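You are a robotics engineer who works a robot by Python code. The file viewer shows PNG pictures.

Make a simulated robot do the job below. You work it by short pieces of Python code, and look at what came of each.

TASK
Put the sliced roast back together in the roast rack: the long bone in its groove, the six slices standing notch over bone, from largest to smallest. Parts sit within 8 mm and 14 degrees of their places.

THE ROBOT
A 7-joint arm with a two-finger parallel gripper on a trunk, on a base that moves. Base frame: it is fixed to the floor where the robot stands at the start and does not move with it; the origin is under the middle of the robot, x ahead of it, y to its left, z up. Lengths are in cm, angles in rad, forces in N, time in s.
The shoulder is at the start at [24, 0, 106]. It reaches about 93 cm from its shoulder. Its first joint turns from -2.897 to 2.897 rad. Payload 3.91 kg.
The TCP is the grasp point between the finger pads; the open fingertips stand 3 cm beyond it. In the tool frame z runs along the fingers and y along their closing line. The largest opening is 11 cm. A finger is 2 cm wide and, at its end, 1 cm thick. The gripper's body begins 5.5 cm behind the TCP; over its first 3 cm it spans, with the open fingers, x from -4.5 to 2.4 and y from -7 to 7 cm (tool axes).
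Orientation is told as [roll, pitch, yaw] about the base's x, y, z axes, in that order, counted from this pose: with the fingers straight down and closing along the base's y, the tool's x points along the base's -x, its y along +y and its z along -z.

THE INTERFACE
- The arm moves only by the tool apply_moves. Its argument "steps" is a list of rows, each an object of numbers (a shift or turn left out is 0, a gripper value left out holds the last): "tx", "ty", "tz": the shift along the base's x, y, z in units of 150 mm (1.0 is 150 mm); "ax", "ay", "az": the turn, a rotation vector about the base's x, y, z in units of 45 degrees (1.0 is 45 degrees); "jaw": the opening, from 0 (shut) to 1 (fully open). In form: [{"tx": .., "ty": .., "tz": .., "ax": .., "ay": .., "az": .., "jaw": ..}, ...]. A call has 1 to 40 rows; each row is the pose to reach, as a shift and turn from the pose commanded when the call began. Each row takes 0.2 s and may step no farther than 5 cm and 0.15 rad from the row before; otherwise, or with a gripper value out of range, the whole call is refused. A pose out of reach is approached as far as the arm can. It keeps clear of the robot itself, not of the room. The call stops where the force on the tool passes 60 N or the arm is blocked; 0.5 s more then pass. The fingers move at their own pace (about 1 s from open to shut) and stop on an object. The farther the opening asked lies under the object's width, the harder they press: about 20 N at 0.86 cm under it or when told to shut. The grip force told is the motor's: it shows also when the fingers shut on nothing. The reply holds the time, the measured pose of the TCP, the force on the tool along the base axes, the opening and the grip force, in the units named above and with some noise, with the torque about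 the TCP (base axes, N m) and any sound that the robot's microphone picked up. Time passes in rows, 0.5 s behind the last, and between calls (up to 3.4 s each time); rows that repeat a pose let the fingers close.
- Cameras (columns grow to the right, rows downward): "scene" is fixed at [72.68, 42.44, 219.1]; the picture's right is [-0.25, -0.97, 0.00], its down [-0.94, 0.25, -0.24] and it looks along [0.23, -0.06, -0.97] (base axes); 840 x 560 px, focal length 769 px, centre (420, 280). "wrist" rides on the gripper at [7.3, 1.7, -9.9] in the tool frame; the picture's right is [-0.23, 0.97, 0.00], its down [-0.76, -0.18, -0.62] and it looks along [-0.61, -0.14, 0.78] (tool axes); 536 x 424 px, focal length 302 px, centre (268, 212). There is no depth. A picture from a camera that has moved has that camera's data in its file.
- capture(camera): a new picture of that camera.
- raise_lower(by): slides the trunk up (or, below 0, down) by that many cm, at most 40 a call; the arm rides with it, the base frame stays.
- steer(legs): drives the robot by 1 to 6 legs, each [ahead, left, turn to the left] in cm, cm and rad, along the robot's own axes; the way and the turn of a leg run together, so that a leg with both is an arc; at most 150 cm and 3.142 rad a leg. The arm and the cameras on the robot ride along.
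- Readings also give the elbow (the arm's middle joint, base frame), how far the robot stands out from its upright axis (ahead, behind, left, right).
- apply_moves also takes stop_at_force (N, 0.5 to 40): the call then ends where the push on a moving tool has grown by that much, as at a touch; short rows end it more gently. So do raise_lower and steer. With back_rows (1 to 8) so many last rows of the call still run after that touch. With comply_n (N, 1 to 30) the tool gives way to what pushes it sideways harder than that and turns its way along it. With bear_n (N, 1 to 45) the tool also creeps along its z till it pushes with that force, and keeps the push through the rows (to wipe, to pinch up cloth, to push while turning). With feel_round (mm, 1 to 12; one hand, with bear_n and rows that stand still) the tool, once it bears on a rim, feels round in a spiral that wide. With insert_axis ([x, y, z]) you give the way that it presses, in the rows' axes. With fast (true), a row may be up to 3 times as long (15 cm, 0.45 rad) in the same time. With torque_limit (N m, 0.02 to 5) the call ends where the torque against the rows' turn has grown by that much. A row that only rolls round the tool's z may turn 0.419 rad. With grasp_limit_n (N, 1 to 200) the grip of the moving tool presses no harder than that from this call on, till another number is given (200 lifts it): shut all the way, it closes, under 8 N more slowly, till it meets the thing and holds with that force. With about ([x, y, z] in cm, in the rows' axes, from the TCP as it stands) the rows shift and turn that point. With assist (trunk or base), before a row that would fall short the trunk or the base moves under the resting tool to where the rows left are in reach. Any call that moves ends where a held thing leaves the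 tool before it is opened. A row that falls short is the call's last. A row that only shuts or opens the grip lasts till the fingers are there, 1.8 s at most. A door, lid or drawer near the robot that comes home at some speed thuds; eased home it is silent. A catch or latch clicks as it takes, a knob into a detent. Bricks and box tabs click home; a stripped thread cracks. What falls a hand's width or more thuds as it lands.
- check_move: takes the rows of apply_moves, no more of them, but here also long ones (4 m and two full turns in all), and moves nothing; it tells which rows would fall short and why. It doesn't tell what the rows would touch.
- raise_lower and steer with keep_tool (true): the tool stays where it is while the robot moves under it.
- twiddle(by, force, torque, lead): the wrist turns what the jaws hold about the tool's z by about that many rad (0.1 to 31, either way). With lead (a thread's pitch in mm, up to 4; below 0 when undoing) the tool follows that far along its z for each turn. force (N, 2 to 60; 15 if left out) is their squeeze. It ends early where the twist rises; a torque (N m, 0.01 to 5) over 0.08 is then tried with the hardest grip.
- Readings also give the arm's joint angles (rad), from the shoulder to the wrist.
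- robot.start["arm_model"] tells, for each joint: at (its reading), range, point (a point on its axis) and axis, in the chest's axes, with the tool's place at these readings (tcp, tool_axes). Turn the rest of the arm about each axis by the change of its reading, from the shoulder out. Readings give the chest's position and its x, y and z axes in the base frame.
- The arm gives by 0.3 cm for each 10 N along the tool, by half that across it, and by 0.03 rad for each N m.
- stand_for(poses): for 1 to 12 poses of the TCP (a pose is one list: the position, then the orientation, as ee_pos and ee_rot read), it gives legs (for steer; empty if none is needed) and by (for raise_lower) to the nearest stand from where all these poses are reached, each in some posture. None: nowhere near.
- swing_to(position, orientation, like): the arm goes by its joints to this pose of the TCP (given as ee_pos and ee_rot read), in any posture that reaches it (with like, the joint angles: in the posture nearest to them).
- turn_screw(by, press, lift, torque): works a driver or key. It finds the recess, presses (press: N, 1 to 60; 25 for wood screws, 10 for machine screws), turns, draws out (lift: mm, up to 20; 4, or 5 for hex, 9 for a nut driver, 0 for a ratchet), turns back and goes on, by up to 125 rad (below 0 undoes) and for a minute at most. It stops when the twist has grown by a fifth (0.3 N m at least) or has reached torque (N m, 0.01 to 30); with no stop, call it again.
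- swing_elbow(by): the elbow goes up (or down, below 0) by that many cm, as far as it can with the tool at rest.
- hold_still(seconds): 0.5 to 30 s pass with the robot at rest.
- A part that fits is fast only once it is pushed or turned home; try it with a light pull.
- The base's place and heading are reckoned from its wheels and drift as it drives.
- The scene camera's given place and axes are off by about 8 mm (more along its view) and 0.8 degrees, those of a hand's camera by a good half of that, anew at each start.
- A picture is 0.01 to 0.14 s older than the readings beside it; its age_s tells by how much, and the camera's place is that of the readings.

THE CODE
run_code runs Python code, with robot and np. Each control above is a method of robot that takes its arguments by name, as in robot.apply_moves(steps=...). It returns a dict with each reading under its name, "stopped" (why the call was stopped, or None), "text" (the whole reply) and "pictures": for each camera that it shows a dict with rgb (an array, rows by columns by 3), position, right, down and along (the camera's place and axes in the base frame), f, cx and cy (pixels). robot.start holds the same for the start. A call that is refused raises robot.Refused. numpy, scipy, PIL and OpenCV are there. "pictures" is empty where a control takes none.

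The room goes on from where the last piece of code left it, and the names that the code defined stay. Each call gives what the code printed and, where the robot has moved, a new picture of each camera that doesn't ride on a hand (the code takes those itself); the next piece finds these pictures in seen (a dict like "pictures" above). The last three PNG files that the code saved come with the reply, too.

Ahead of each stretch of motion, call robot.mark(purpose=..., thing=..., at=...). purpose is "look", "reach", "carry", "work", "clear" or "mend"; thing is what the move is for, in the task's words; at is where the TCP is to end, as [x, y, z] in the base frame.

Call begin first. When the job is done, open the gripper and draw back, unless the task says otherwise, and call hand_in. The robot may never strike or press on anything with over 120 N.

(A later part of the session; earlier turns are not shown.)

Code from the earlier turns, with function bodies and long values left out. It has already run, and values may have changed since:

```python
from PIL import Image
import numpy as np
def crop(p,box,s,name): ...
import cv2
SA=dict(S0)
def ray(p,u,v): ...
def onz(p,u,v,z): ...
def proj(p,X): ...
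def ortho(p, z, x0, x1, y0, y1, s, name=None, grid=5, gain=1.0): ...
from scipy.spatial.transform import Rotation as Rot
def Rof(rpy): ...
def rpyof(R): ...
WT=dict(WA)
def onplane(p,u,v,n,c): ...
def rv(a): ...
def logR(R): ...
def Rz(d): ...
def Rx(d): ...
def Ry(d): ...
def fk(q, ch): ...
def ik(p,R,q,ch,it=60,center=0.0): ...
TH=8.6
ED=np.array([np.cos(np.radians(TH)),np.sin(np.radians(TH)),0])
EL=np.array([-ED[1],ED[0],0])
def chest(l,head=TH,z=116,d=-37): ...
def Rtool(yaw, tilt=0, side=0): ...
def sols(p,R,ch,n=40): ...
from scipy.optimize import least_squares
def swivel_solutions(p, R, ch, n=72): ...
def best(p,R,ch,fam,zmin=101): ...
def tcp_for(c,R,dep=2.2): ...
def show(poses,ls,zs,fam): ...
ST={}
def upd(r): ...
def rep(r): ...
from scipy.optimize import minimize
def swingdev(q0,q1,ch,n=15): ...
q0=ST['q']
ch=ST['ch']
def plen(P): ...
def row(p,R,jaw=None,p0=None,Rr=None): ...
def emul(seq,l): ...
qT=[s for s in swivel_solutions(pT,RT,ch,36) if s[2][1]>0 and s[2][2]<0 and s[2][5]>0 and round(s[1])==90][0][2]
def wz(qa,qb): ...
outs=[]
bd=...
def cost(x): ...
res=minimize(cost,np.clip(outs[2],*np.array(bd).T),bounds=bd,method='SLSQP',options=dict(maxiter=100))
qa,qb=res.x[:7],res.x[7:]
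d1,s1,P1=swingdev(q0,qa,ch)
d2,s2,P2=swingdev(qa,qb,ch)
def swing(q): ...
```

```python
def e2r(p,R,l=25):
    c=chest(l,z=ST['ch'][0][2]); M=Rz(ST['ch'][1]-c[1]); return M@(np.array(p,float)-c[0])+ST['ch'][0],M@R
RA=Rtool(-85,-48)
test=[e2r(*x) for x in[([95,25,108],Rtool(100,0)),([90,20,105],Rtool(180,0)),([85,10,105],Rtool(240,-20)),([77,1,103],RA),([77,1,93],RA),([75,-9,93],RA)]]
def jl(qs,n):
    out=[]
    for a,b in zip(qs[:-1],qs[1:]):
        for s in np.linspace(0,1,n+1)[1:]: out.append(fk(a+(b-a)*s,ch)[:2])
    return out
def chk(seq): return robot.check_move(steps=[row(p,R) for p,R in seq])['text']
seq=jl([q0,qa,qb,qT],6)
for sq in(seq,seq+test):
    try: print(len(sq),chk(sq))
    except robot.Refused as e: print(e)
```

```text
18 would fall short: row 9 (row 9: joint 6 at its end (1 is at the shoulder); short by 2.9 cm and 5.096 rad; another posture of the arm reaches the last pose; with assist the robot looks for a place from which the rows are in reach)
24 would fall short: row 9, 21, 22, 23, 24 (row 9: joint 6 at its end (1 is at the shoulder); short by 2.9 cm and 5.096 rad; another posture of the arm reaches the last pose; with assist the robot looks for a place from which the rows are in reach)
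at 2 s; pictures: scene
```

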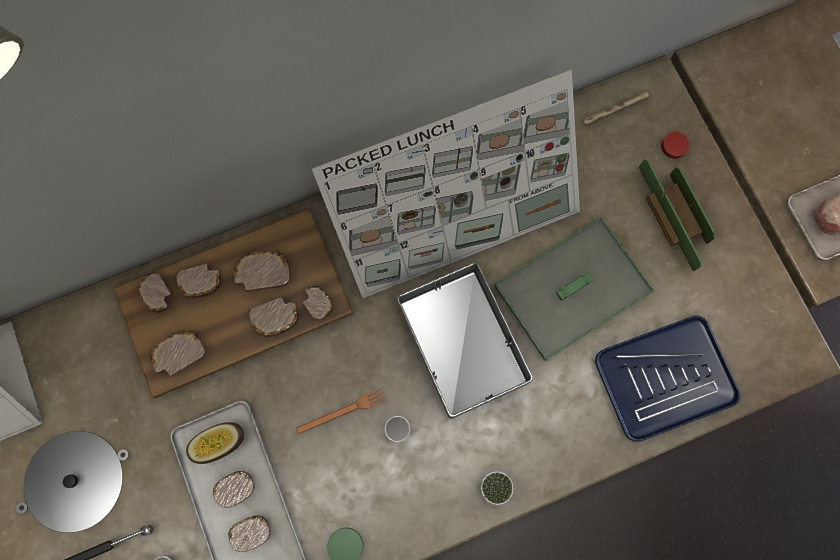

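```python
def mkrows(seq,p0=None,Rr=None):
    rows=[];prev=np.zeros(3)
    for s in seq:
        o=row(s[0],s[1],s[2] if len(s)>2 else None,p0,Rr); a=np.array([o['ax'],o['ay'],o['az']])*np.pi/4; n=np.linalg.norm(a)
        if n>1e-6:
            a=min([a/n*(n+2*np.pi*k) for k in(-2,-1,0,1)],key=lambda c:np.linalg.norm(c-prev))
        prev=a; o['ax'],o['ay'],o['az']=map(float,a/(np.pi/4)); rows.append(o)
    return rows
def chk(seq):
    try: return robot.check_move(steps=mkrows(seq))['text']
    except robot.Refused as e: return 'refused '+str(e)
for l in(10,15,20,25):
    test=[e2r(*x,l=l) for x in[([95,15,108],Rtool(100,0)),([90,20,105],Rtool(170,0)),([87,15,105],Rtool(205,-10)),([85,10,105],Rtool(240,-20)),([81,5,104],Rtool(260,-35)),([77,1,103],RA),([77,1,93],RA),([75,-9,93],RA)]]
    print(l,chk(test))
print(chk(seq)); print(np.round([[r_[k] for k in('ax','ay','az')] for r_ in mkrows(seq)],2))
```

```text
10 would fall short: row 5, 6, 7, 8 (row 5: joint 2, 7 at its end (1 is at the shoulder); short by 0.9 cm and 0.07 rad; another posture of the arm reaches the last pose; with assist the robot looks for a place from which the rows are in reach)
15 would fall short: row 5, 6, 7, 8 (row 5: joint 2, 7 at its end (1 is at the shoulder); short by 1.2 cm and 0.087 rad; another posture of the arm reaches the last pose; with assist the robot looks for a place from which the rows are in reach)
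20 would fall short: row 5, 6, 7, 8 (row 5: joint 2, 7 at its end (1 is at the shoulder); short by 1.1 cm and 0.07 rad; another posture of the arm reaches the last pose; with assist the robot looks for a place from which the rows are in reach)
25 would fall short: row 5, 6, 7, 8 (row 5: joint 2, 7 at its end (1 is at the shoulder); short by 0.6 cm and 0.035 rad; another posture of the arm reaches the last pose; with assist the robot looks for a place from which the rows are in reach)
every row is in reach
[[-0.06  0.57 -0.12]
 [-0.18  1.13 -0.26]
 [-0.36  1.67 -0.39]
 [-0.63  2.18 -0.54]
 [-0.98  2.65 -0.68]
 [-1.43  3.04 -0.83]
 [-1.34  3.18 -1.31]
 [-1.16  3.34 -1.84]
 [-0.87  3.48 -2.4 ]
 [-0.46  3.58 -2.99]
 [ 0.05  3.56 -3.58]
 [ 0.65  3.36 -4.19]
 [ 0.48  3.02 -4.59]
 [ 0.38  2.61 -4.96]
 [ 0.33  2.14 -5.29]
 [ 0.36  1.64 -5.57]
 [ 0.47  1.13 -5.8 ]
 [ 0.65  0.63 -5.96]]
at 2 s; pictures: scene
```

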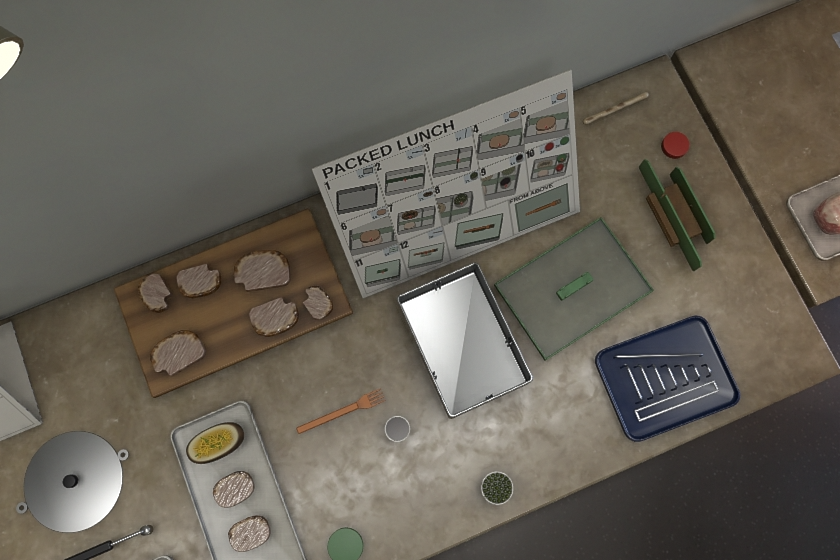

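```python
test=[e2r(*x,l=25) for x in[([105,15,112],Rtool(100,0)),([95,15,108],Rtool(170,0)),([87,15,105],Rtool(205,-10)),([85,10,105],Rtool(240,-20)),([81,5,104],Rtool(260,-35)),([77,1,103],RA),([77,1,93],RA),([75,-9,93],RA)]]
print(chk(seq+test))
# my own follower, for the elbow's likely way
def follow(seq,q,ch,center=.0):
    Q=[]
    for s in seq:
        q,e=ik(s[0],s[1],q,ch,20,center); Q.append(q)
    return np.array(Q)
sq=jl([q0,qa,qb,qT],14)
for c in(0,.03):
    Q=follow(sq,q0,ch,c)
    print(c)
    for q in Q[2::3]: print(q.round(2),fk(q,ch)[2][[3,5]].round(0).tolist())
```

```text
every row is in reach
0
[0.1  1.74 1.1  1.84 0.77 1.64 1.12] [[59.0, -6.0, 123.0], [47.0, -37.0, 138.0]]
[0.06 1.48 0.95 1.78 0.47 1.61 1.23] [[60.0, -5.0, 114.0], [56.0, -34.0, 135.0]]
[0.02 1.2  0.79 1.71 0.18 1.59 1.33] [[58.0, -3.0, 105.0], [66.0, -29.0, 129.0]]
[-0.03  0.91  0.65  1.65 -0.11  1.58  1.42] [[54.0, -1.0, 96.0], [73.0, -22.0, 118.0]]
[-0.01  0.77  0.51  1.62 -0.41  1.55  1.51] [[51.0, -1.0, 92.0], [75.0, -19.0, 113.0]]
[ 0.16  0.9   0.36  1.66 -0.74  1.54  1.62] [[54.0, -6.0, 96.0], [72.0, -22.0, 122.0]]
[ 0.32  0.97  0.22  1.71 -1.08  1.59  1.69] [[54.0, -11.0, 98.0], [69.0, -24.0, 128.0]]
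[ 0.48  0.95  0.09  1.75 -1.43  1.69  1.69] [[52.0, -15.0, 98.0], [66.0, -26.0, 129.0]]
[ 0.67  0.86 -0.02  1.79 -1.78  1.81  1.59] [[47.0, -18.0, 95.0], [63.0, -30.0, 125.0]]
[ 0.75  0.88 -0.12  1.7  -1.98  1.9   1.52] [[46.0, -20.0, 95.0], [65.0, -32.0, 124.0]]
[ 0.74  0.99 -0.23  1.54 -2.11  1.97  1.51] [[48.0, -21.0, 99.0], [71.0, -31.0, 125.0]]
[ 0.75  1.13 -0.37  1.38 -2.2   2.01  1.52] [[50.0, -22.0, 103.0], [75.0, -29.0, 128.0]]
[ 0.77  1.3  -0.56  1.22 -2.2   2.01  1.59] [[51.0, -23.0, 109.0], [79.0, -27.0, 131.0]]
[ 0.76  1.5  -0.75  1.06 -2.15  2.01  1.67] [[52.0, -23.0, 116.0], [82.0, -24.0, 136.0]]
0.03
[0.1  1.74 1.1  1.84 0.77 1.64 1.11] [[59.0, -7.0, 123.0], [47.0, -37.0, 138.0]]
[0.05 1.49 0.96 1.78 0.46 1.6  1.24] [[60.0, -5.0, 115.0], [56.0, -34.0, 135.0]]
[-0.    1.22  0.82  1.71  0.15  1.58  1.36] [[59.0, -2.0, 105.0], [66.0, -29.0, 129.0]]
[-0.05  0.92  0.67  1.65 -0.13  1.58  1.44] [[54.0, -1.0, 96.0], [73.0, -22.0, 118.0]]
[-0.    0.77  0.51  1.62 -0.4   1.55  1.51] [[51.0, -2.0, 92.0], [75.0, -19.0, 113.0]]
[ 0.2   0.89  0.31  1.66 -0.71  1.52  1.6 ] [[53.0, -7.0, 96.0], [72.0, -22.0, 122.0]]
[ 0.41  0.95  0.1   1.71 -1.02  1.52  1.66] [[53.0, -13.0, 98.0], [69.0, -24.0, 128.0]]
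[ 0.64  0.96 -0.11  1.75 -1.32  1.56  1.67] [[49.0, -18.0, 98.0], [66.0, -26.0, 129.0]]
[ 0.92  0.9  -0.34  1.79 -1.62  1.61  1.61] [[43.0, -23.0, 96.0], [63.0, -30.0, 125.0]]
[ 1.07  0.97 -0.56  1.7  -1.72  1.64  1.59] [[41.0, -27.0, 98.0], [65.0, -32.0, 124.0]]
[ 1.1   1.16 -0.78  1.54 -1.7   1.63  1.63] [[42.0, -29.0, 104.0], [71.0, -31.0, 125.0]]
[ 1.08  1.38 -0.97  1.38 -1.66  1.64  1.67] [[43.0, -30.0, 111.0], [75.0, -29.0, 128.0]]
[ 1.02  1.58 -1.13  1.22 -1.62  1.66  1.71] [[46.0, -29.0, 117.0], [79.0, -27.0, 131.0]]
[ 0.92  1.76 -1.27  1.06 -1.59  1.72  1.76] [[48.0, -26.0, 123.0], [82.0, -24.0, 136.0]]
at 2 s; pictures: scene
```

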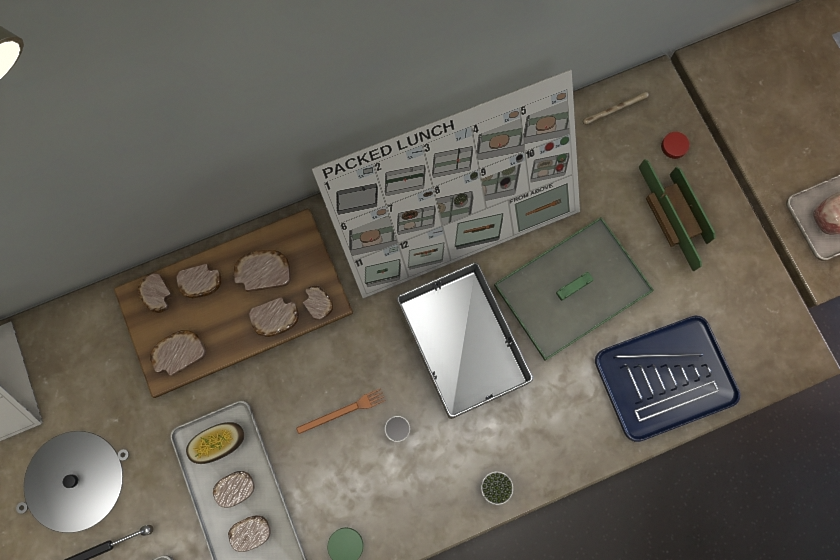

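```python
from scipy.ndimage import gaussian_filter1d
def plan(wps,v=4.0,wv=.135,sm=.6,start=None):
    # wps: dicts p,R,[jaw],[v]; returns list of (p,R,jaw), one per row
    p,R=(ST['p'],ST['R']) if start is None else start
    j=ST.get('jaw',11.); T=[0.];P=[p];Qs=[Rot.from_matrix(R).as_quat()];J=[j]
    for w_ in wps:
        p2=np.array(w_['p'],float); R2=w_.get('R',R); j2=w_.get('jaw',j); a=logR(R2@R.T)
        dur=max(np.linalg.norm(p2-p)/w_.get('v',v),np.linalg.norm(a)/w_.get('w',wv),w_.get('n',0),1e-3)
        m=max(1,int(np.ceil(dur*4)))
        for k in range(1,m+1):
            s=k/m; q=Rot.from_matrix(rv(a*s)@R).as_quat()
            if q@Qs[-1]<0:q=-q
            T.append(T[-1]+dur/m);P.append(p+(p2-p)*s);Qs.append(q);J.append(j+(j2-j)*s)
        p,R,j=p2,R2,j2
    X=np.c_[np.array(P),np.array(Qs),np.array(J)]; pad=1.5*sm
    tt=np.arange(-4*sm-.1,T[-1]+4*sm+.1,.05)
    Y=np.stack([np.interp(tt,T,X[:,i]) for i in range(8)],1)
    if sm>0: Y=gaussian_filter1d(Y,sm/.05,axis=0,mode='nearest')
    n=int(np.ceil(T[-1]+2*pad)); ts=np.linspace(-pad,T[-1]+pad,n+1)[1:]
    Y=np.stack([np.interp(ts,tt,Y[:,i]) for i in range(8)],1); Y[-1]=X[-1]
    return [(y[:3],Rot.from_quat(y[3:7]).as_matrix(),y[7]) for y in Y]
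def run(seq,**kw):
    r=None
    n=int(np.ceil(len(seq)/40)); m=int(np.ceil(len(seq)/n))
    for i in range(0,len(seq),m):
        r=upd(robot.apply_moves(steps=mkrows(seq[i:i+m]),**kw)); ST['jaw']=seq[i:i+m][-1][2]
        if r['stopped']: break
    rep(r); return r
def W(p,R=None,**k):
    d=dict(p=np.array(p,float),**k)
    if R is not None:d['R']=R
    return d
sq=jl([q0,qa,qb,qT],8)
Rs=[ST['R']]+[s[1] for s in sq]; cum=np.r_[0,np.cumsum([np.linalg.norm(logR(b@a.T)) for a,b in zip(Rs[:-1],Rs[1:])])]; print(cum[-1]); s_=cum[1:]/cum[-1]
Pm=np.array([58,-2,146.]); pT=np.array([80,-24,116.])
route=plan([W((1-s)**2*ST['p']+2*s*(1-s)*Pm+s*s*pT,R) for s,R in zip(s_,Rs[1:])],wv=.14,sm=1.0)
print(len(route)); print(chk(route[1::2]+test))
Q=follow(route,q0,ch,.03)
for q in Q[2::4]: print(q.round(2),fk(q,ch)[2][[3,5]].round(0).tolist(),fk(q,ch)[0].round(0))
```

```text
6.021758424198764
47
every row is in reach
[0.04 1.87 1.16 1.88 0.97 1.74 1.09] [[58.0, -5.0, 128.0], [45.0, -37.0, 139.0]] [ 41. -37. 119.]
[-0.13  1.68  1.05  1.78  0.61  1.78  1.31] [[60.0, 2.0, 121.0], [58.0, -30.0, 138.0]] [ 44. -31. 123.]
[-0.21  1.48  1.02  1.7   0.26  1.8   1.43] [[60.0, 5.0, 114.0], [67.0, -25.0, 133.0]] [ 48. -26. 127.]
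[-0.23  1.23  0.96  1.69 -0.02  1.73  1.47] [[58.0, 5.0, 105.0], [71.0, -22.0, 125.0]] [ 51. -22. 129.]
[-0.19  0.96  0.85  1.75 -0.23  1.54  1.57] [[55.0, 3.0, 97.0], [71.0, -21.0, 118.0]] [ 55. -19. 131.]
[ 0.01  0.81  0.68  1.76 -0.45  1.49  1.75] [[52.0, -2.0, 93.0], [69.0, -25.0, 115.0]] [ 58. -17. 131.]
[ 0.34  0.87  0.43  1.65 -0.73  1.7   1.74] [[51.0, -11.0, 95.0], [67.0, -32.0, 120.0]] [ 62. -16. 131.]
[ 0.65  0.92  0.13  1.67 -1.02  1.75  1.67] [[48.0, -19.0, 96.0], [63.0, -36.0, 125.0]] [ 66. -16. 129.]
[ 0.93  0.99 -0.19  1.77 -1.33  1.68  1.69] [[44.0, -25.0, 99.0], [59.0, -34.0, 130.0]] [ 70. -17. 127.]
[ 1.13  1.19 -0.54  1.76 -1.53  1.66  1.8 ] [[40.0, -30.0, 105.0], [61.0, -30.0, 135.0]] [ 74. -19. 124.]
[ 1.17  1.56 -0.96  1.49 -1.5   1.74  1.82] [[41.0, -32.0, 117.0], [70.0, -27.0, 137.0]] [ 78. -22. 119.]
[ 1.12  1.76 -1.26  1.35 -1.51  1.72  1.88] [[42.0, -30.0, 123.0], [76.0, -24.0, 136.0]] [ 80. -24. 116.]
at 2 s; pictures: scene
```

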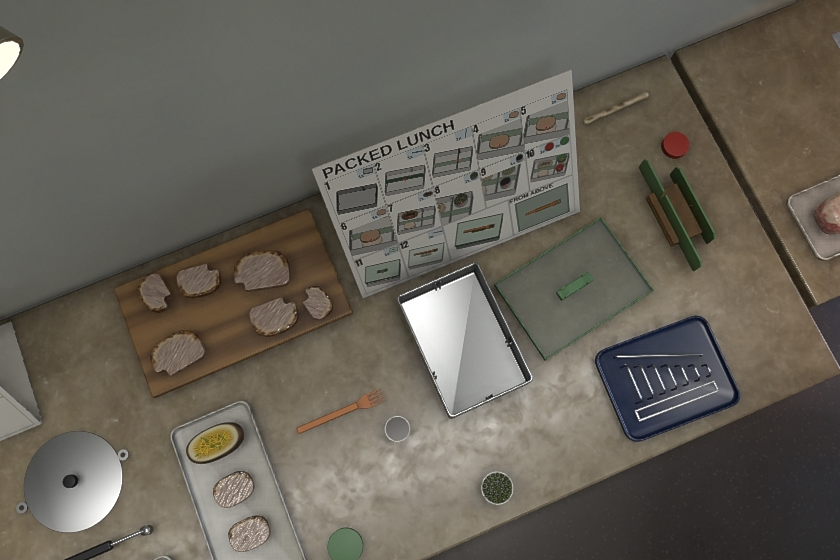

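```python
PICS={}
def snap(name,cam='wrist',n=4,save=None,s=2,gain=1.0):
    ps=[robot.capture(camera=cam)['pictures'][cam] for i in range(n)]
    p=dict(ps[-1]); p['rgb']=np.clip(np.mean([a['rgb'].astype(float) for a in ps],0)+.5,0,255).astype(np.uint8)
    for k in('position','right','down','along'): p[k]=np.mean([a[k] for a in ps],0)
    p['ee']=(ST['p'].copy(),ST['R'].copy()); p['open']=ST['opening']; PICS[name]=p
    if save: Image.fromarray(np.clip(p['rgb']*gain,0,255).astype(np.uint8)).resize((int(p['rgb'].shape[1]*s),int(p['rgb'].shape[0]*s)),Image.BICUBIC).save(save)
    return p
route=plan([W((1-s)**2*ST['p']+2*s*(1-s)*Pm+s*s*pT,R) for s,R in zip(s_,Rs[1:])],wv=.168,sm=1.0)
print(len(route))
r=run(route,fast=True); print(r['text'])
p=snap('a1',save='w.png')
```

```text
39
stop: None | p [80.0, -24.16, 116.08] rot [-0.207, 0.001, 1.534] | F [0.5, -0.7, -0.4] M [0.03, 0.01, 0.0] | open 11.02 grip 0.0 
 q [1.1, 1.712, -1.19, 1.351, -1.576, 1.775, 1.878] elbow [42.8, -29.89, 121.94] base [-0.04, -0.38, -0.002] chest [13.97, -0.04, 115.56]
clock: 9.9
ee_pos: [80.0, -24.16, 116.08]
ee_rot: [-0.207, 0.001, 1.534]
wrist_force: [0.5, -0.7, -0.4]
moment: [0.03, 0.01, 0.0]
opening: 11.02
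gripper_force: 0.0
joint angles: [1.1, 1.712, -1.19, 1.351, -1.576, 1.775, 1.878]
elbow: [42.8, -29.89, 121.94]
joints allow a turn about the tool's z of: [1.047, -4.887]
trunk travel left (down, up): [-67.0, 1.2]
robot x, y, heading: [-0.04, -0.38, -0.002]
stands out: [87.0, 34.0, 34.0, 36.5]
chest position: [13.97, -0.04, 115.56]
chest axes: [[1.0, 0.0, -0.0001], [0.0, 1.0, -0.0001], [0.0001, 0.0001, 1.0]]
at 10 s; pictures: scene, w.png
```

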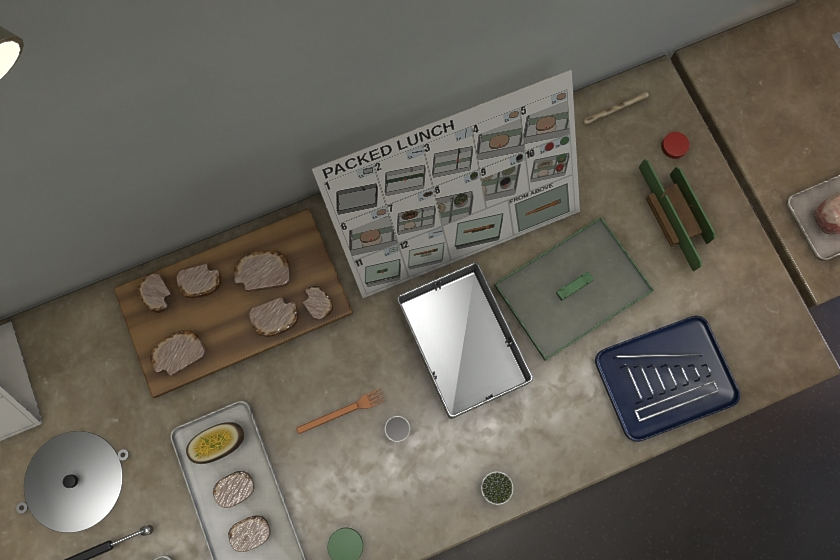

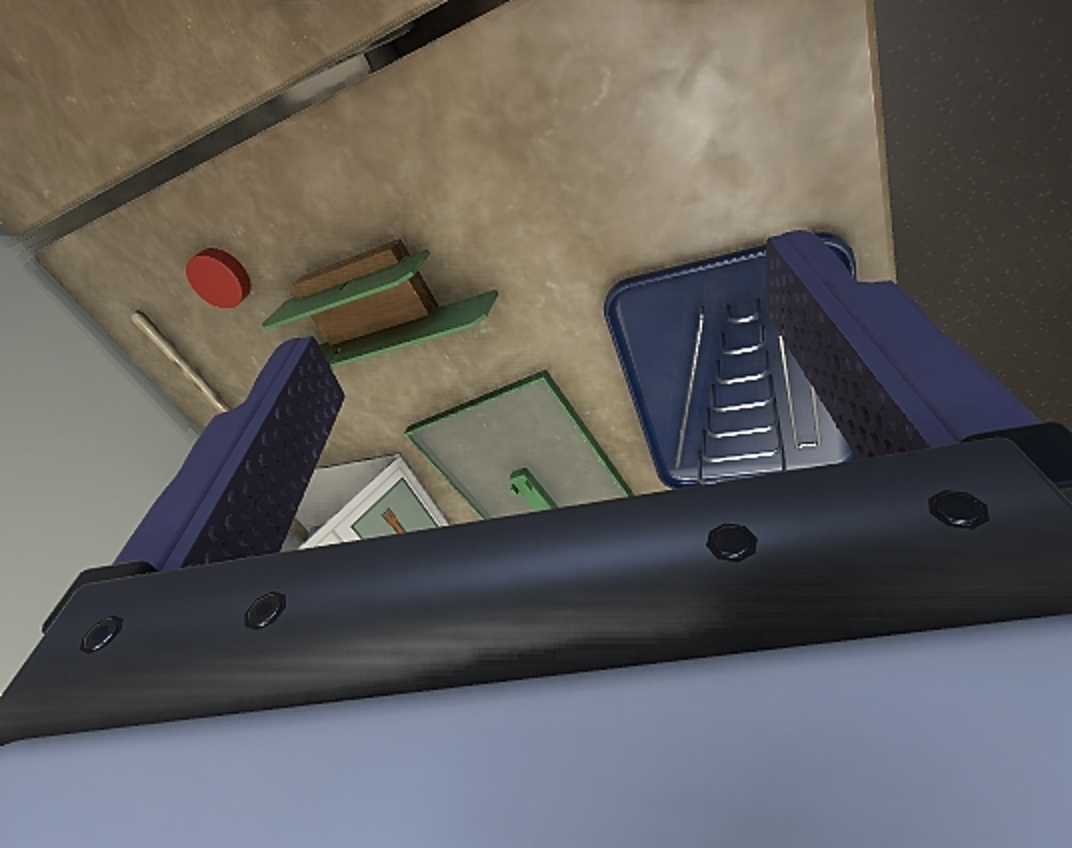

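```python
def tri(obs):
    A=np.zeros((3,3));b=np.zeros(3)
    for p,u,v in obs:
        d=ray(p,u,v);M=np.eye(3)-np.outer(d,d);A+=M;b+=M@p['position']
    X=np.linalg.solve(A,b); return X,[np.round(proj(p,X)-[u,v],1).tolist() for p,u,v in obs]
a1=PICS['a1']
for n,s,w_ in[('lid1',(601,219),(405,432)),('lid2',(652.5,290),(546,371)),('card',(579.5,212),(398,454)),('corner',(667.5,55),(32,254)),('bone',(647,95),(138,316)),('red',(676,144.5),(214,279))]:
    print(n,tri([(SA,*s),(a1,w_[0]/2,w_[1]/2)]))
crop(a1,(290,105,440,255),7,'rack.png')
Rt,Pt=a1['ee'][1],a1['ee'][0]
print(Rt.T@(a1['position']-Pt),[ (Rt.T@a1[k]).round(4) for k in('right','down','along')])
```

```text
lid1 (array([106.54810721,  -0.12763667,  86.46869171]), [[-0.7, 3.8], [-3.8, -0.0]])
lid2 (array([91.46921153, -5.07300389, 86.21691244]), [[0.3, 5.0], [-5.5, 0.3]])
card (array([108.98221286,   3.06077454,  85.89714486]), [[-0.7, 3.7], [-3.5, 0.0]])
corner (array([135.54950159, -22.89788682,  84.86475745]), [[-2.9, 3.9], [-6.5, -1.5]])
bone (array([127.93121249, -15.88424872,  85.91726961]), [[-2.7, 4.6], [-6.3, -1.0]])
red (array([116.967646  , -17.89983871,  86.22683565]), [[-2.0, 4.0], [-5.5, -0.9]])
[ 7.20458933  1.83264227 -9.84972664] [array([-0.2268,  0.974 , -0.0017]), array([-0.7611, -0.1782, -0.6237]), array([-0.6078, -0.1401,  0.7817])]
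at 10 s; pictures: rack.png
```

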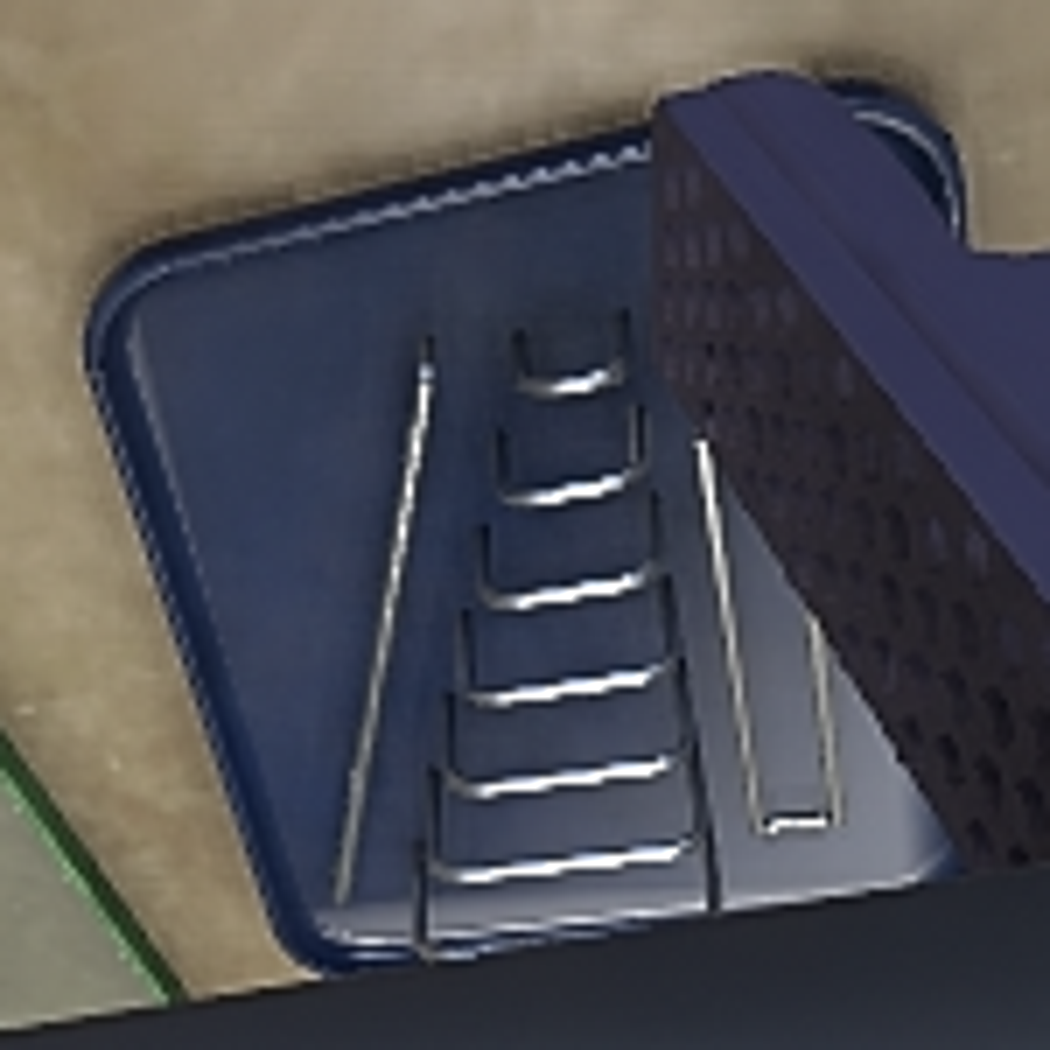

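```python
ps=[robot.capture(camera='wrist')['pictures']['wrist'] for i in range(4)]
print([p['position'].tolist() for p in ps],[p['along'].tolist() for p in ps])
def leg_to(xy,head):
    x,y,h=ST['robot x, y, heading']; dh=np.radians(head)-h
    d=rv([0,0,-h-dh/2])@np.r_[np.array(xy)-[x,y],0]; k=1 if abs(dh)<1e-6 else (dh/2)/np.sin(dh/2)
    return [float(d[0]*k),float(d[1]*k),float(dh)]
b1=(ED*(65.4-36)+EL*(-16))[:2]; lg=leg_to(b1,TH); print(b1,lg)
robot.mark(purpose='reach',thing='the long bone',at=[127.4,-9.8,88.5])
r=upd(robot.steer(legs=[lg])); rep(r)
p=snap('a2',save='w.png'); snap('s2','scene')
```

```text
[[75.92, -31.21, 125.35], [75.92, -31.21, 125.35], [75.92, -31.21, 125.35], [75.92, -31.21, 125.35]] [[0.3199, 0.5957, -0.7368], [0.3199, 0.5957, -0.7368], [0.3199, 0.5957, -0.7368], [0.3199, 0.5957, -0.7368]]
[ 31.4620031 -11.423763 ] [30.628155560805073, -13.356935595223161, 0.15209831567151233]
stop: None | p [113.86, -22.51, 116.05] rot [-0.207, 0.001, 1.686] | F [-0.5, 0.0, -0.4] M [0.0, 0.0, 0.0] | open 11.02 grip 0.1 
 q [1.1, 1.712, -1.19, 1.353, -1.576, 1.773, 1.878] elbow [78.21, -34.28, 121.79] base [31.13, -11.06, 0.155] chest [44.98, -8.65, 115.55]
at 12 s; pictures: scene, w.png
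```

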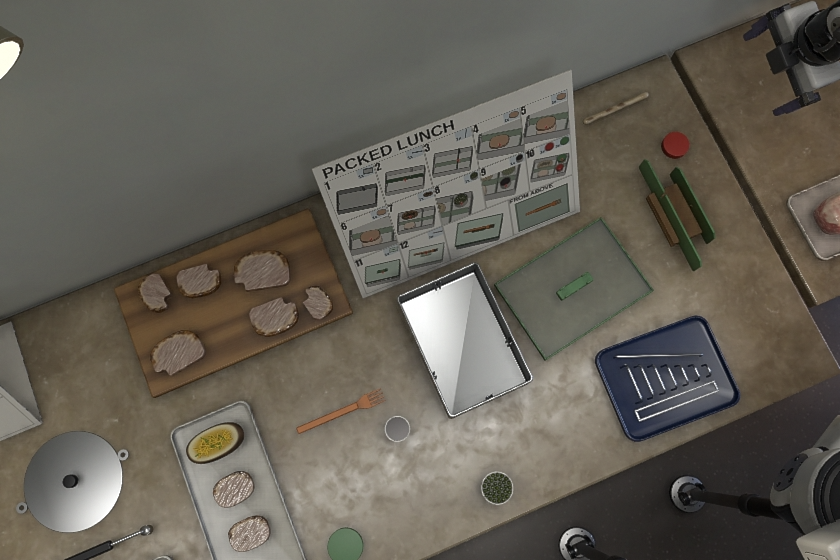

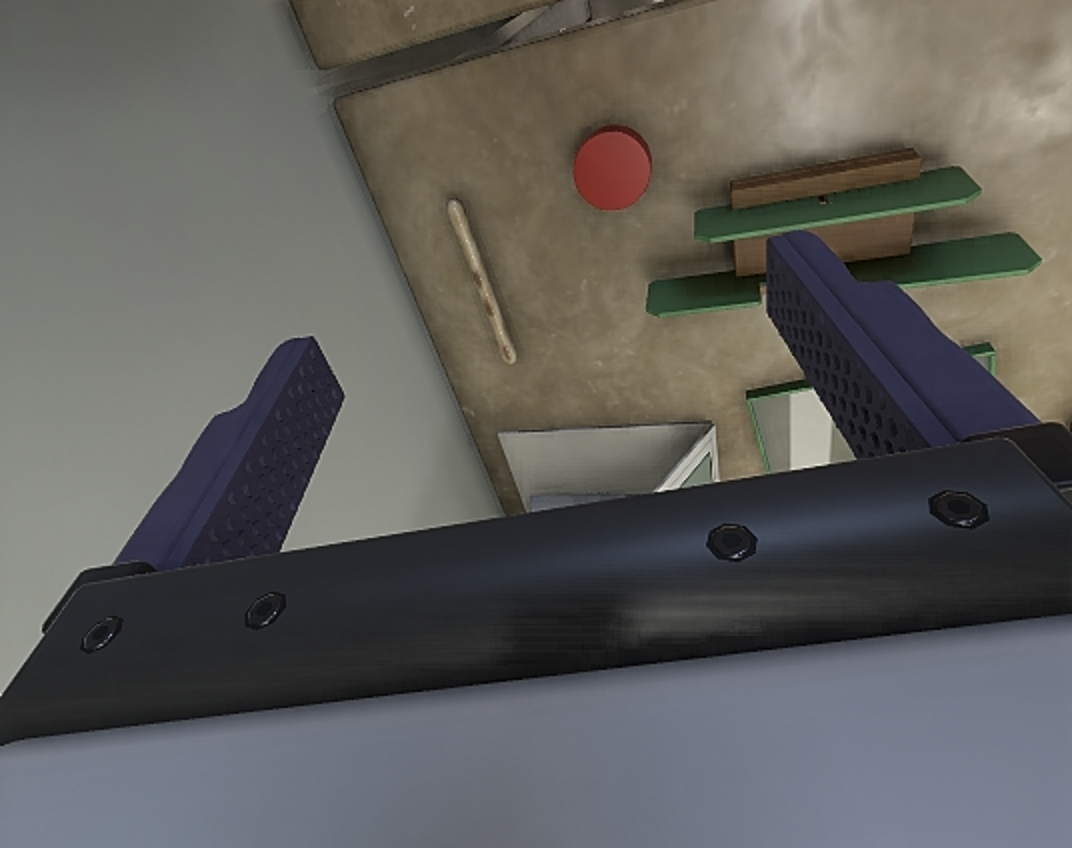

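```python
a2=PICS['a2']
def mount(p):
    Pt,Rt=p['ee']; return Rt.T@(p['position']-Pt),Rt.T@np.stack([p['right'],p['down'],p['along']],1)
print(mount(a2))
for n,s,w_,w2 in[('lid1',(601,219),(405,432),(748,394)),('lid2',(652.5,290),(546,371),(995,347)),('card',(579.5,212),(398,454),(712,422)),('corner',(667.5,55),(32,254),(335,100)),('bone',(647,95),(138,316),(455,207)),('red',(676,144.5),(214,279),(612,171))]:
    print(n,tri([(a1,w_[0]/2,w_[1]/2),(a2,w2[0]/2,w2[1]/2)]),tri([(SA,*s),(a2,w2[0]/2,w2[1]/2)])[0].round(1))
for uv in[(455,207),(509,355)]: print(onz(a2,uv[0]/2,uv[1]/2,86))
for uv in[(335,100),(508,515)]: print(onz(a2,uv[0]/2,uv[1]/2,85.3))
crop(a2,(140,30,320,200),6,'bone.png')
crop(PICS['s2'],(720,0,840,130),8,'s.png')
```

```text
(array([ 7.17325761,  1.85238401, -9.95608601]), array([[-0.22713254, -0.76173102, -0.60676293],
       [ 0.9738559 , -0.1769151 , -0.14236001],
       [ 0.00114582, -0.62330805,  0.78204736]]))
lid1 (array([105.68787004,  -0.24453934,  86.48477027]), [[-0.1, -0.7], [0.0, 0.9]]) [106.4  -0.5  87. ]
lid2 (array([90.53515468, -4.93945817, 86.28740132]), [[0.1, 0.6], [0.1, -0.8]]) [91.7 -5.3 87.4]
card (array([108.12865809,   3.01054753,  85.96616383]), [[-0.0, -0.2], [0.0, 0.2]]) [108.8   2.8  86.6]
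corner (array([133.43965868, -22.60701784,  85.52125721]), [[-0.2, -0.3], [0.1, 0.4]]) [134.4 -22.8  86. ]
bone (array([126.48054554, -15.57551563,  86.0966217 ]), [[-0.0, -0.0], [0.0, 0.0]]) [127.  -15.9  87.4]
red (array([115.48962728, -17.71231016,  86.76738594]), [[0.1, 0.3], [0.0, -0.5]]) [116.1 -17.8  88.1]
[126.51820477 -15.54777046  86.        ]
[124.46407146  -3.30450584  86.        ]
[133.56206901 -22.61662481  85.3       ]
[127.85406805  17.43570928  85.3       ]
at 12 s; pictures: bone.png, s.png
```

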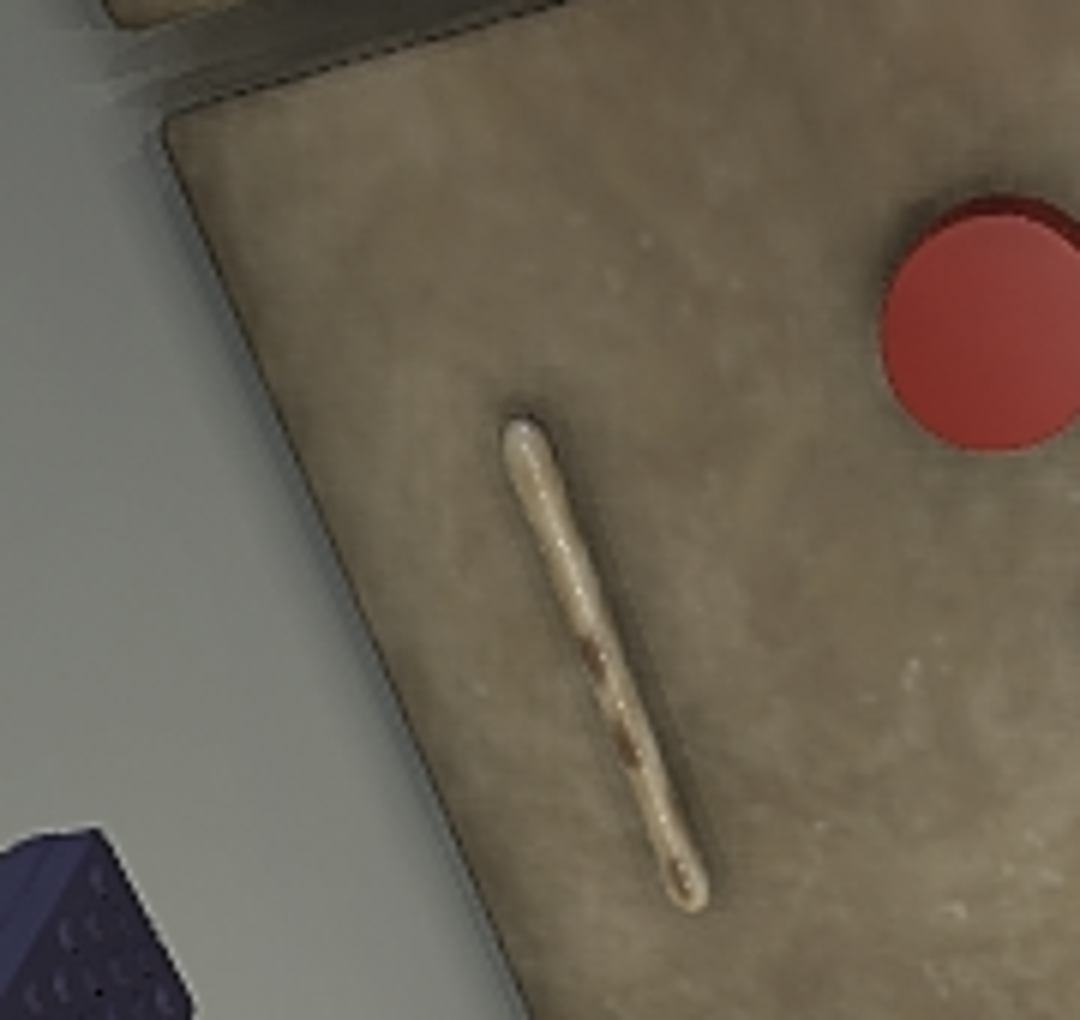

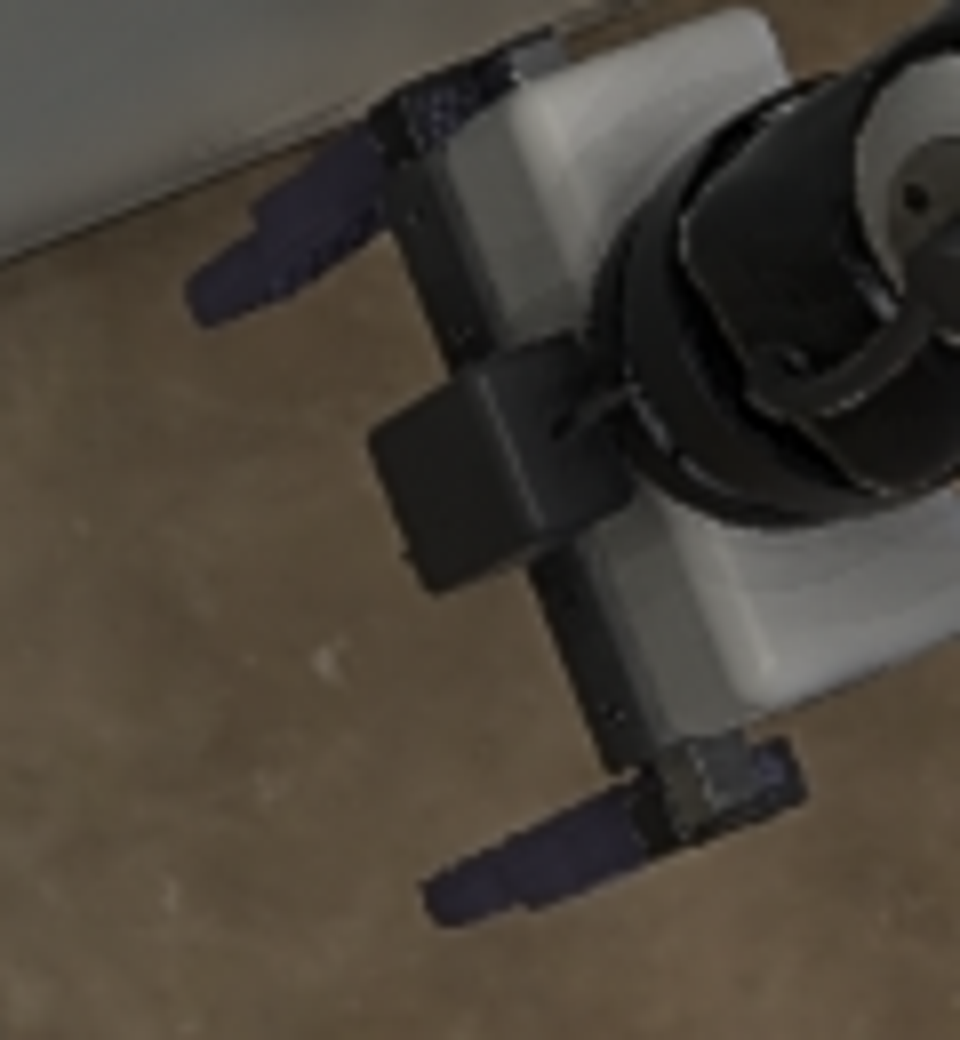

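```python
Rb=Rtool(99.5,0,8); bone=np.array([125.5,-9.43,86.05])
pre=bone-Rb[:,2]*8.5
sq=plan([W(pre-Rb[:,2]*5,Rb,jaw=3.2),W(pre,Rb,v=2.5)])
print(len(sq),chk(sq)); r=run(sq)
a3=snap('a3',save='w.png'); print(mount(a3)[0])
```

```text
10 every row is in reach
stop: None | p [124.26, -9.59, 94.43] rot [-0.142, -0.001, 1.737] | F [0.2, -0.4, 0.0] M [-0.01, 0.03, 0.01] | open 3.2 grip 0.0 
 q [0.691, 1.489, -1.443, 0.997, -1.747, 1.496, 1.855] elbow [87.46, -22.48, 113.03] base [31.17, -11.08, 0.155] chest [45.0, -8.66, 115.56]
[ 7.22898574  1.7092766  -9.87856461]
at 15 s; pictures: scene, w.png
```

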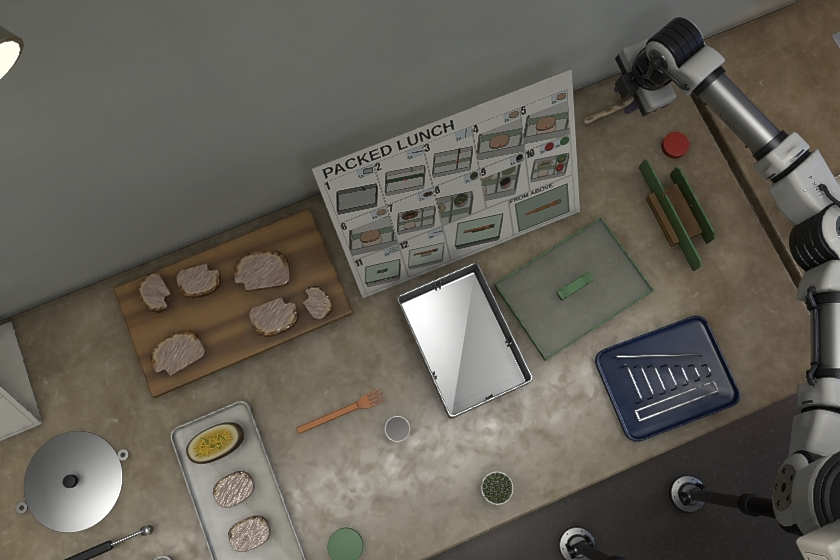

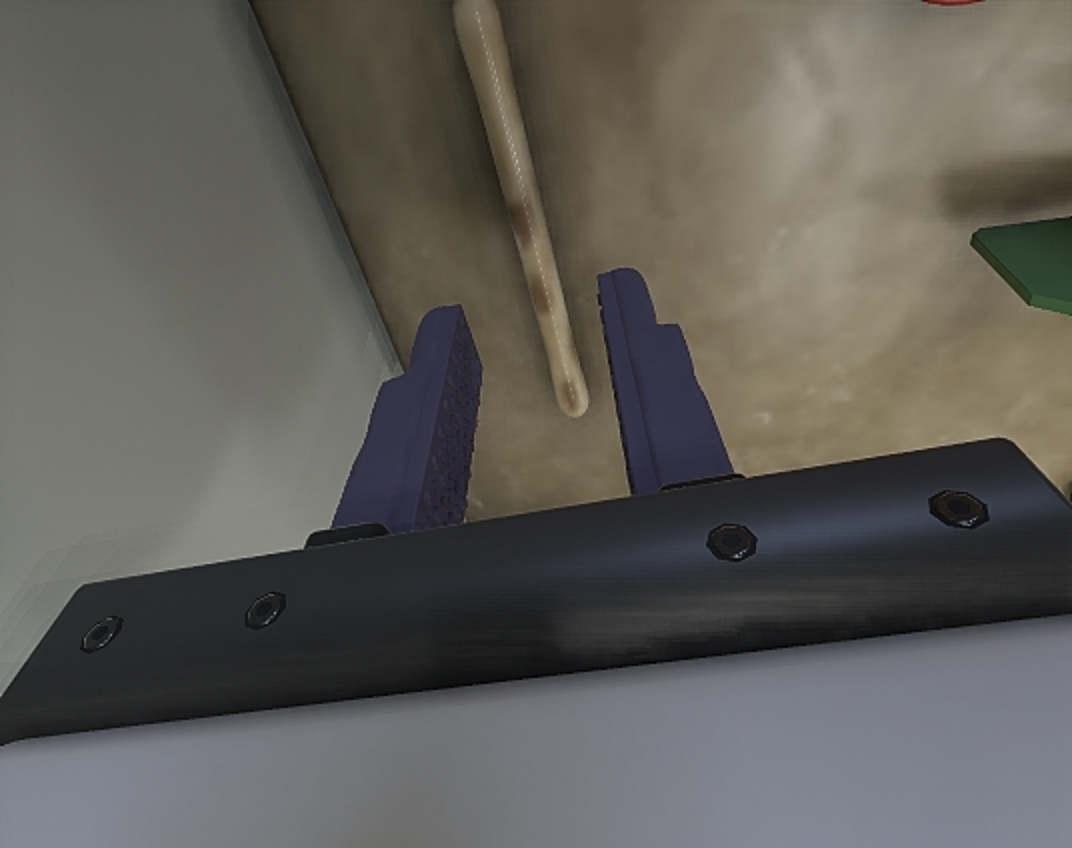

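```python
def zoom(p,box,s,name,gain=1.,step=10,pts=None,gamma=1.):
    x0,y0,x1,y1=box
    im=Image.fromarray(np.clip(255*(p['rgb']/255*gain)**gamma,0,255).astype(np.uint8)).crop(box).resize(((x1-x0)*s,(y1-y0)*s),Image.BICUBIC); a=np.array(im)
    if step:
        for x in range(-(-x0//step)*step,x1,step):
            cv2.line(a,((x-x0)*s,0),((x-x0)*s,8),(255,255,0),1); cv2.putText(a,str(x),((x-x0)*s+2,18),0,.35,(255,255,0),1)
            for y in range(-(-y0//step)*step,y1,step): a[(y-y0)*s,(x-x0)*s]=(0,255,255)
        for y in range(-(-y0//step)*step,y1,step):
            cv2.line(a,(0,(y-y0)*s),(8,(y-y0)*s),(255,255,0),1); cv2.putText(a,str(y),(10,(y-y0)*s+4),0,.35,(255,255,0),1)
    if pts is not None:
        for u,v in pts: cv2.circle(a,(int(round((u-x0)*s)),int(round((v-y0)*s))),2,(255,0,0),-1)
    if name: Image.fromarray(a).save(name)
    return a
Image.fromarray(np.hstack([zoom(a2,(130,155,190,215),10,None,1.6),zoom(a1,(365,105,425,165),10,None,1.6)])).save('f1.png')
zoom(a3,(200,120,340,220),9,'f2.png',1.6)
```

```text
at 15 s; pictures: f1.png, f2.png
```

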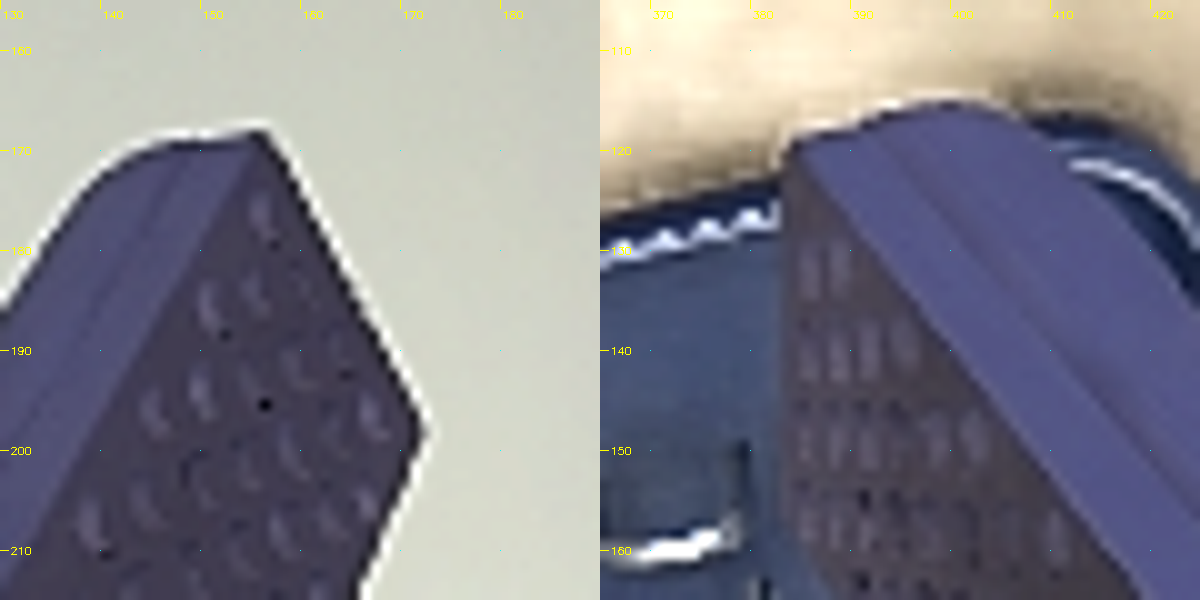

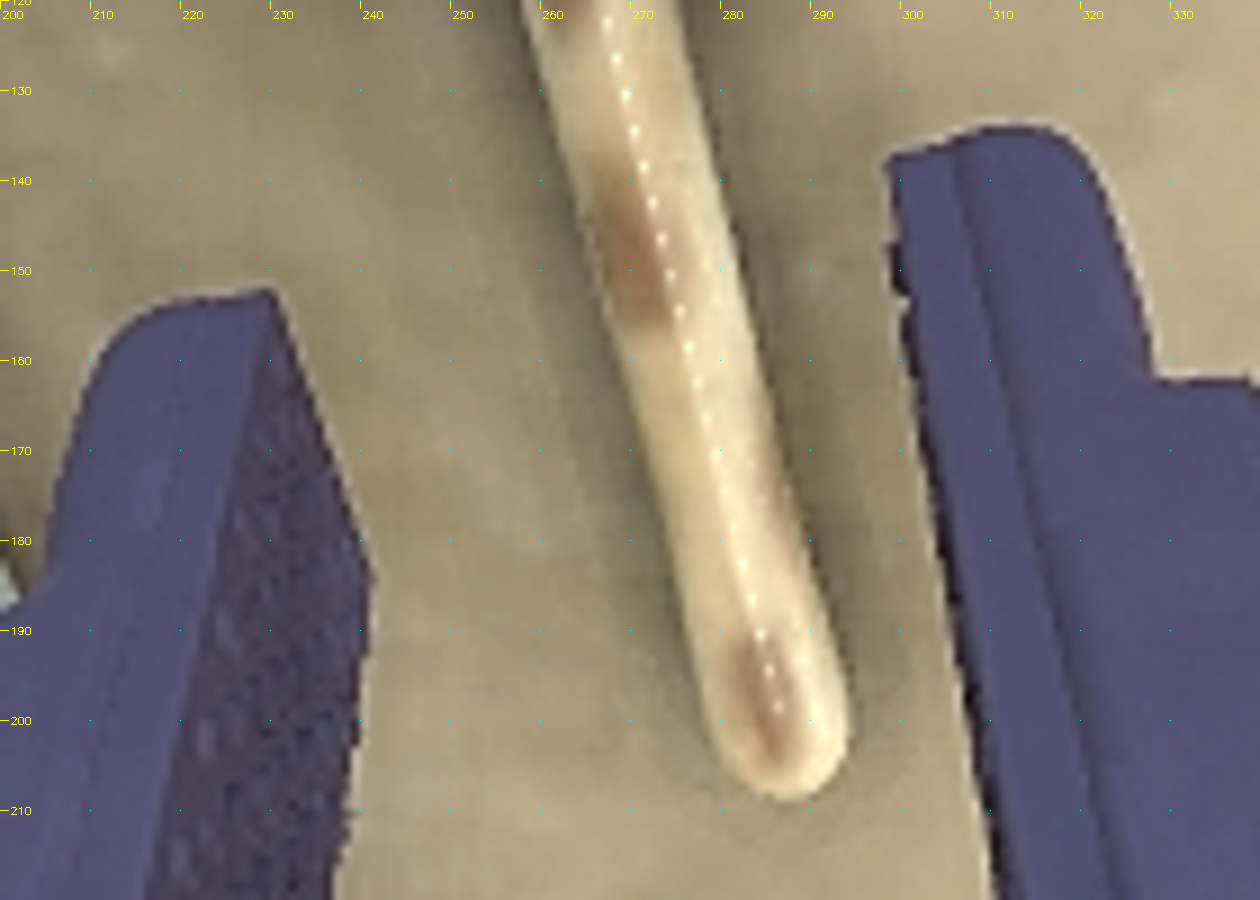

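```python
ms=[mount(PICS[k]) for k in('a1','a2','a3')]
MT0=np.array([7.27,1.75,-9.89]); MR0=Rot.from_matrix(np.array([m[1] for m in ms]+[np.stack([WT['right'],WT['down'],WT['along']],1)])).mean().as_matrix()
def toolpose(p):
    Rc=Rot.from_matrix(np.stack([p['right'],p['down'],p['along']],1)).as_matrix(); Rt=Rc@MR0.T
    return p['position']-Rt@MT0,Rt
def camat(p,Pt,Rt,c):
    Rc=Rt@rv(c[3:6])@MR0; o=dict(p); o['position']=Pt+Rt@(MT0+c[:3]); o['right'],o['down'],o['along']=Rc.T; return o
def cam(p,c=None):
    return camat(p,*toolpose(p),CAL if c is None else c)
FING=[((1,-5.51),(156.2,167.8)),((-1,-5.51),(172.5,198.3)),((1,5.51),(383.3,119.3)),((-1,5.51),(383.0,157.3)),((1,-1.6),(230.2,152.0)),((-1,-1.6),(241.4,183.8)),((1,1.6),(298.6,137.4))]
def fres(c,f):
    pc=camat(a3,np.zeros(3),np.eye(3),c)
    return np.concatenate([(proj(pc,[sx*(1+f[0]),y+np.sign(y)*f[1],3+f[2]])-uv)/.5 for (sx,y),uv in FING]+[c[:3]/.4,c[3:6]/.008,f/[.06,.08,.06]])
s=least_squares(lambda x:fres(x[:6],x[6:]),np.zeros(9)); print(s.x.round(4),s.fun.round(1)); CAL=s.x[:6].copy()
def hp(im,s1=1.,s2=8):
    g=im.astype(np.float32).mean(2); return cv2.GaussianBlur(g,(0,0),s1)/(cv2.GaussianBlur(g,(0,0),s2)+1)-1
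def match(pA,pB,z,box,s=10,half=25,srch=14,step=2.,ok=None,thr=.75):
    x0,x1,y0,y1=box; A=hp(ortho(pA,z,*box,s,grid=0),s/8,s*.9);B=hp(ortho(pB,z,*box,s,grid=0),s/8,s*.9); out=[]
    m=half+srch
    for r_ in range(m,A.shape[0]-m,int(step*s)):
        for c_ in range(m,A.shape[1]-m,int(step*s)):
            X=np.array([x1-(r_+.5)/s,y1-(c_+.5)/s,z])
            if ok and not ok(X,half/s): continue
            cc=cv2.matchTemplate(B[r_-m:r_+m+1,c_-m:c_+m+1],A[r_-half:r_+half+1,c_-half:c_+half+1],cv2.TM_CCOEFF_NORMED)
            i,j=np.unravel_index(cc.argmax(),cc.shape)
            if cc[i,j]<thr or min(i,j)==0 or max(i,j)==2*srch: continue
            di=.5*(cc[i-1,j]-cc[i+1,j])/(cc[i-1,j]-2*cc[i,j]+cc[i+1,j]); dj=.5*(cc[i,j-1]-cc[i,j+1])/(cc[i,j-1]-2*cc[i,j]+cc[i,j+1])
            Y=X-np.array([i+di-srch,j+dj-srch,0])/s
            out.append((proj(pA,X),proj(pB,Y),X,Y,cc[i,j]))
    return out
Image.fromarray(np.hstack([ortho(cam(p),85.5,105,135,-20,10,18,None,5,1.3) for p in(a2,a3)])).save('o.png')
c2,c3=cam(a2),cam(a3)
print(tri([(c2,509/2,355.5/2),(c3,286.2,200.7)]))
```

```text
[ 3.570e-02 -9.450e-02 -4.278e-01  4.000e-04 -2.100e-03 -2.900e-03
 -2.360e-02  7.770e-02  9.600e-03] [ 0.2 -0.4 -0.2 -0.5  0.2  0.2  0.1 -0.8  0.2 -0.2  0.   1.6 -0.6  0.1
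  0.1 -0.2 -1.1  0.  -0.3 -0.4 -0.4  1.   0.2]
(array([124.4540606 ,  -3.0749274 ,  86.34515191]), [[-0.0, 0.1], [0.1, -0.2]])
at 15 s; pictures: o.png
```

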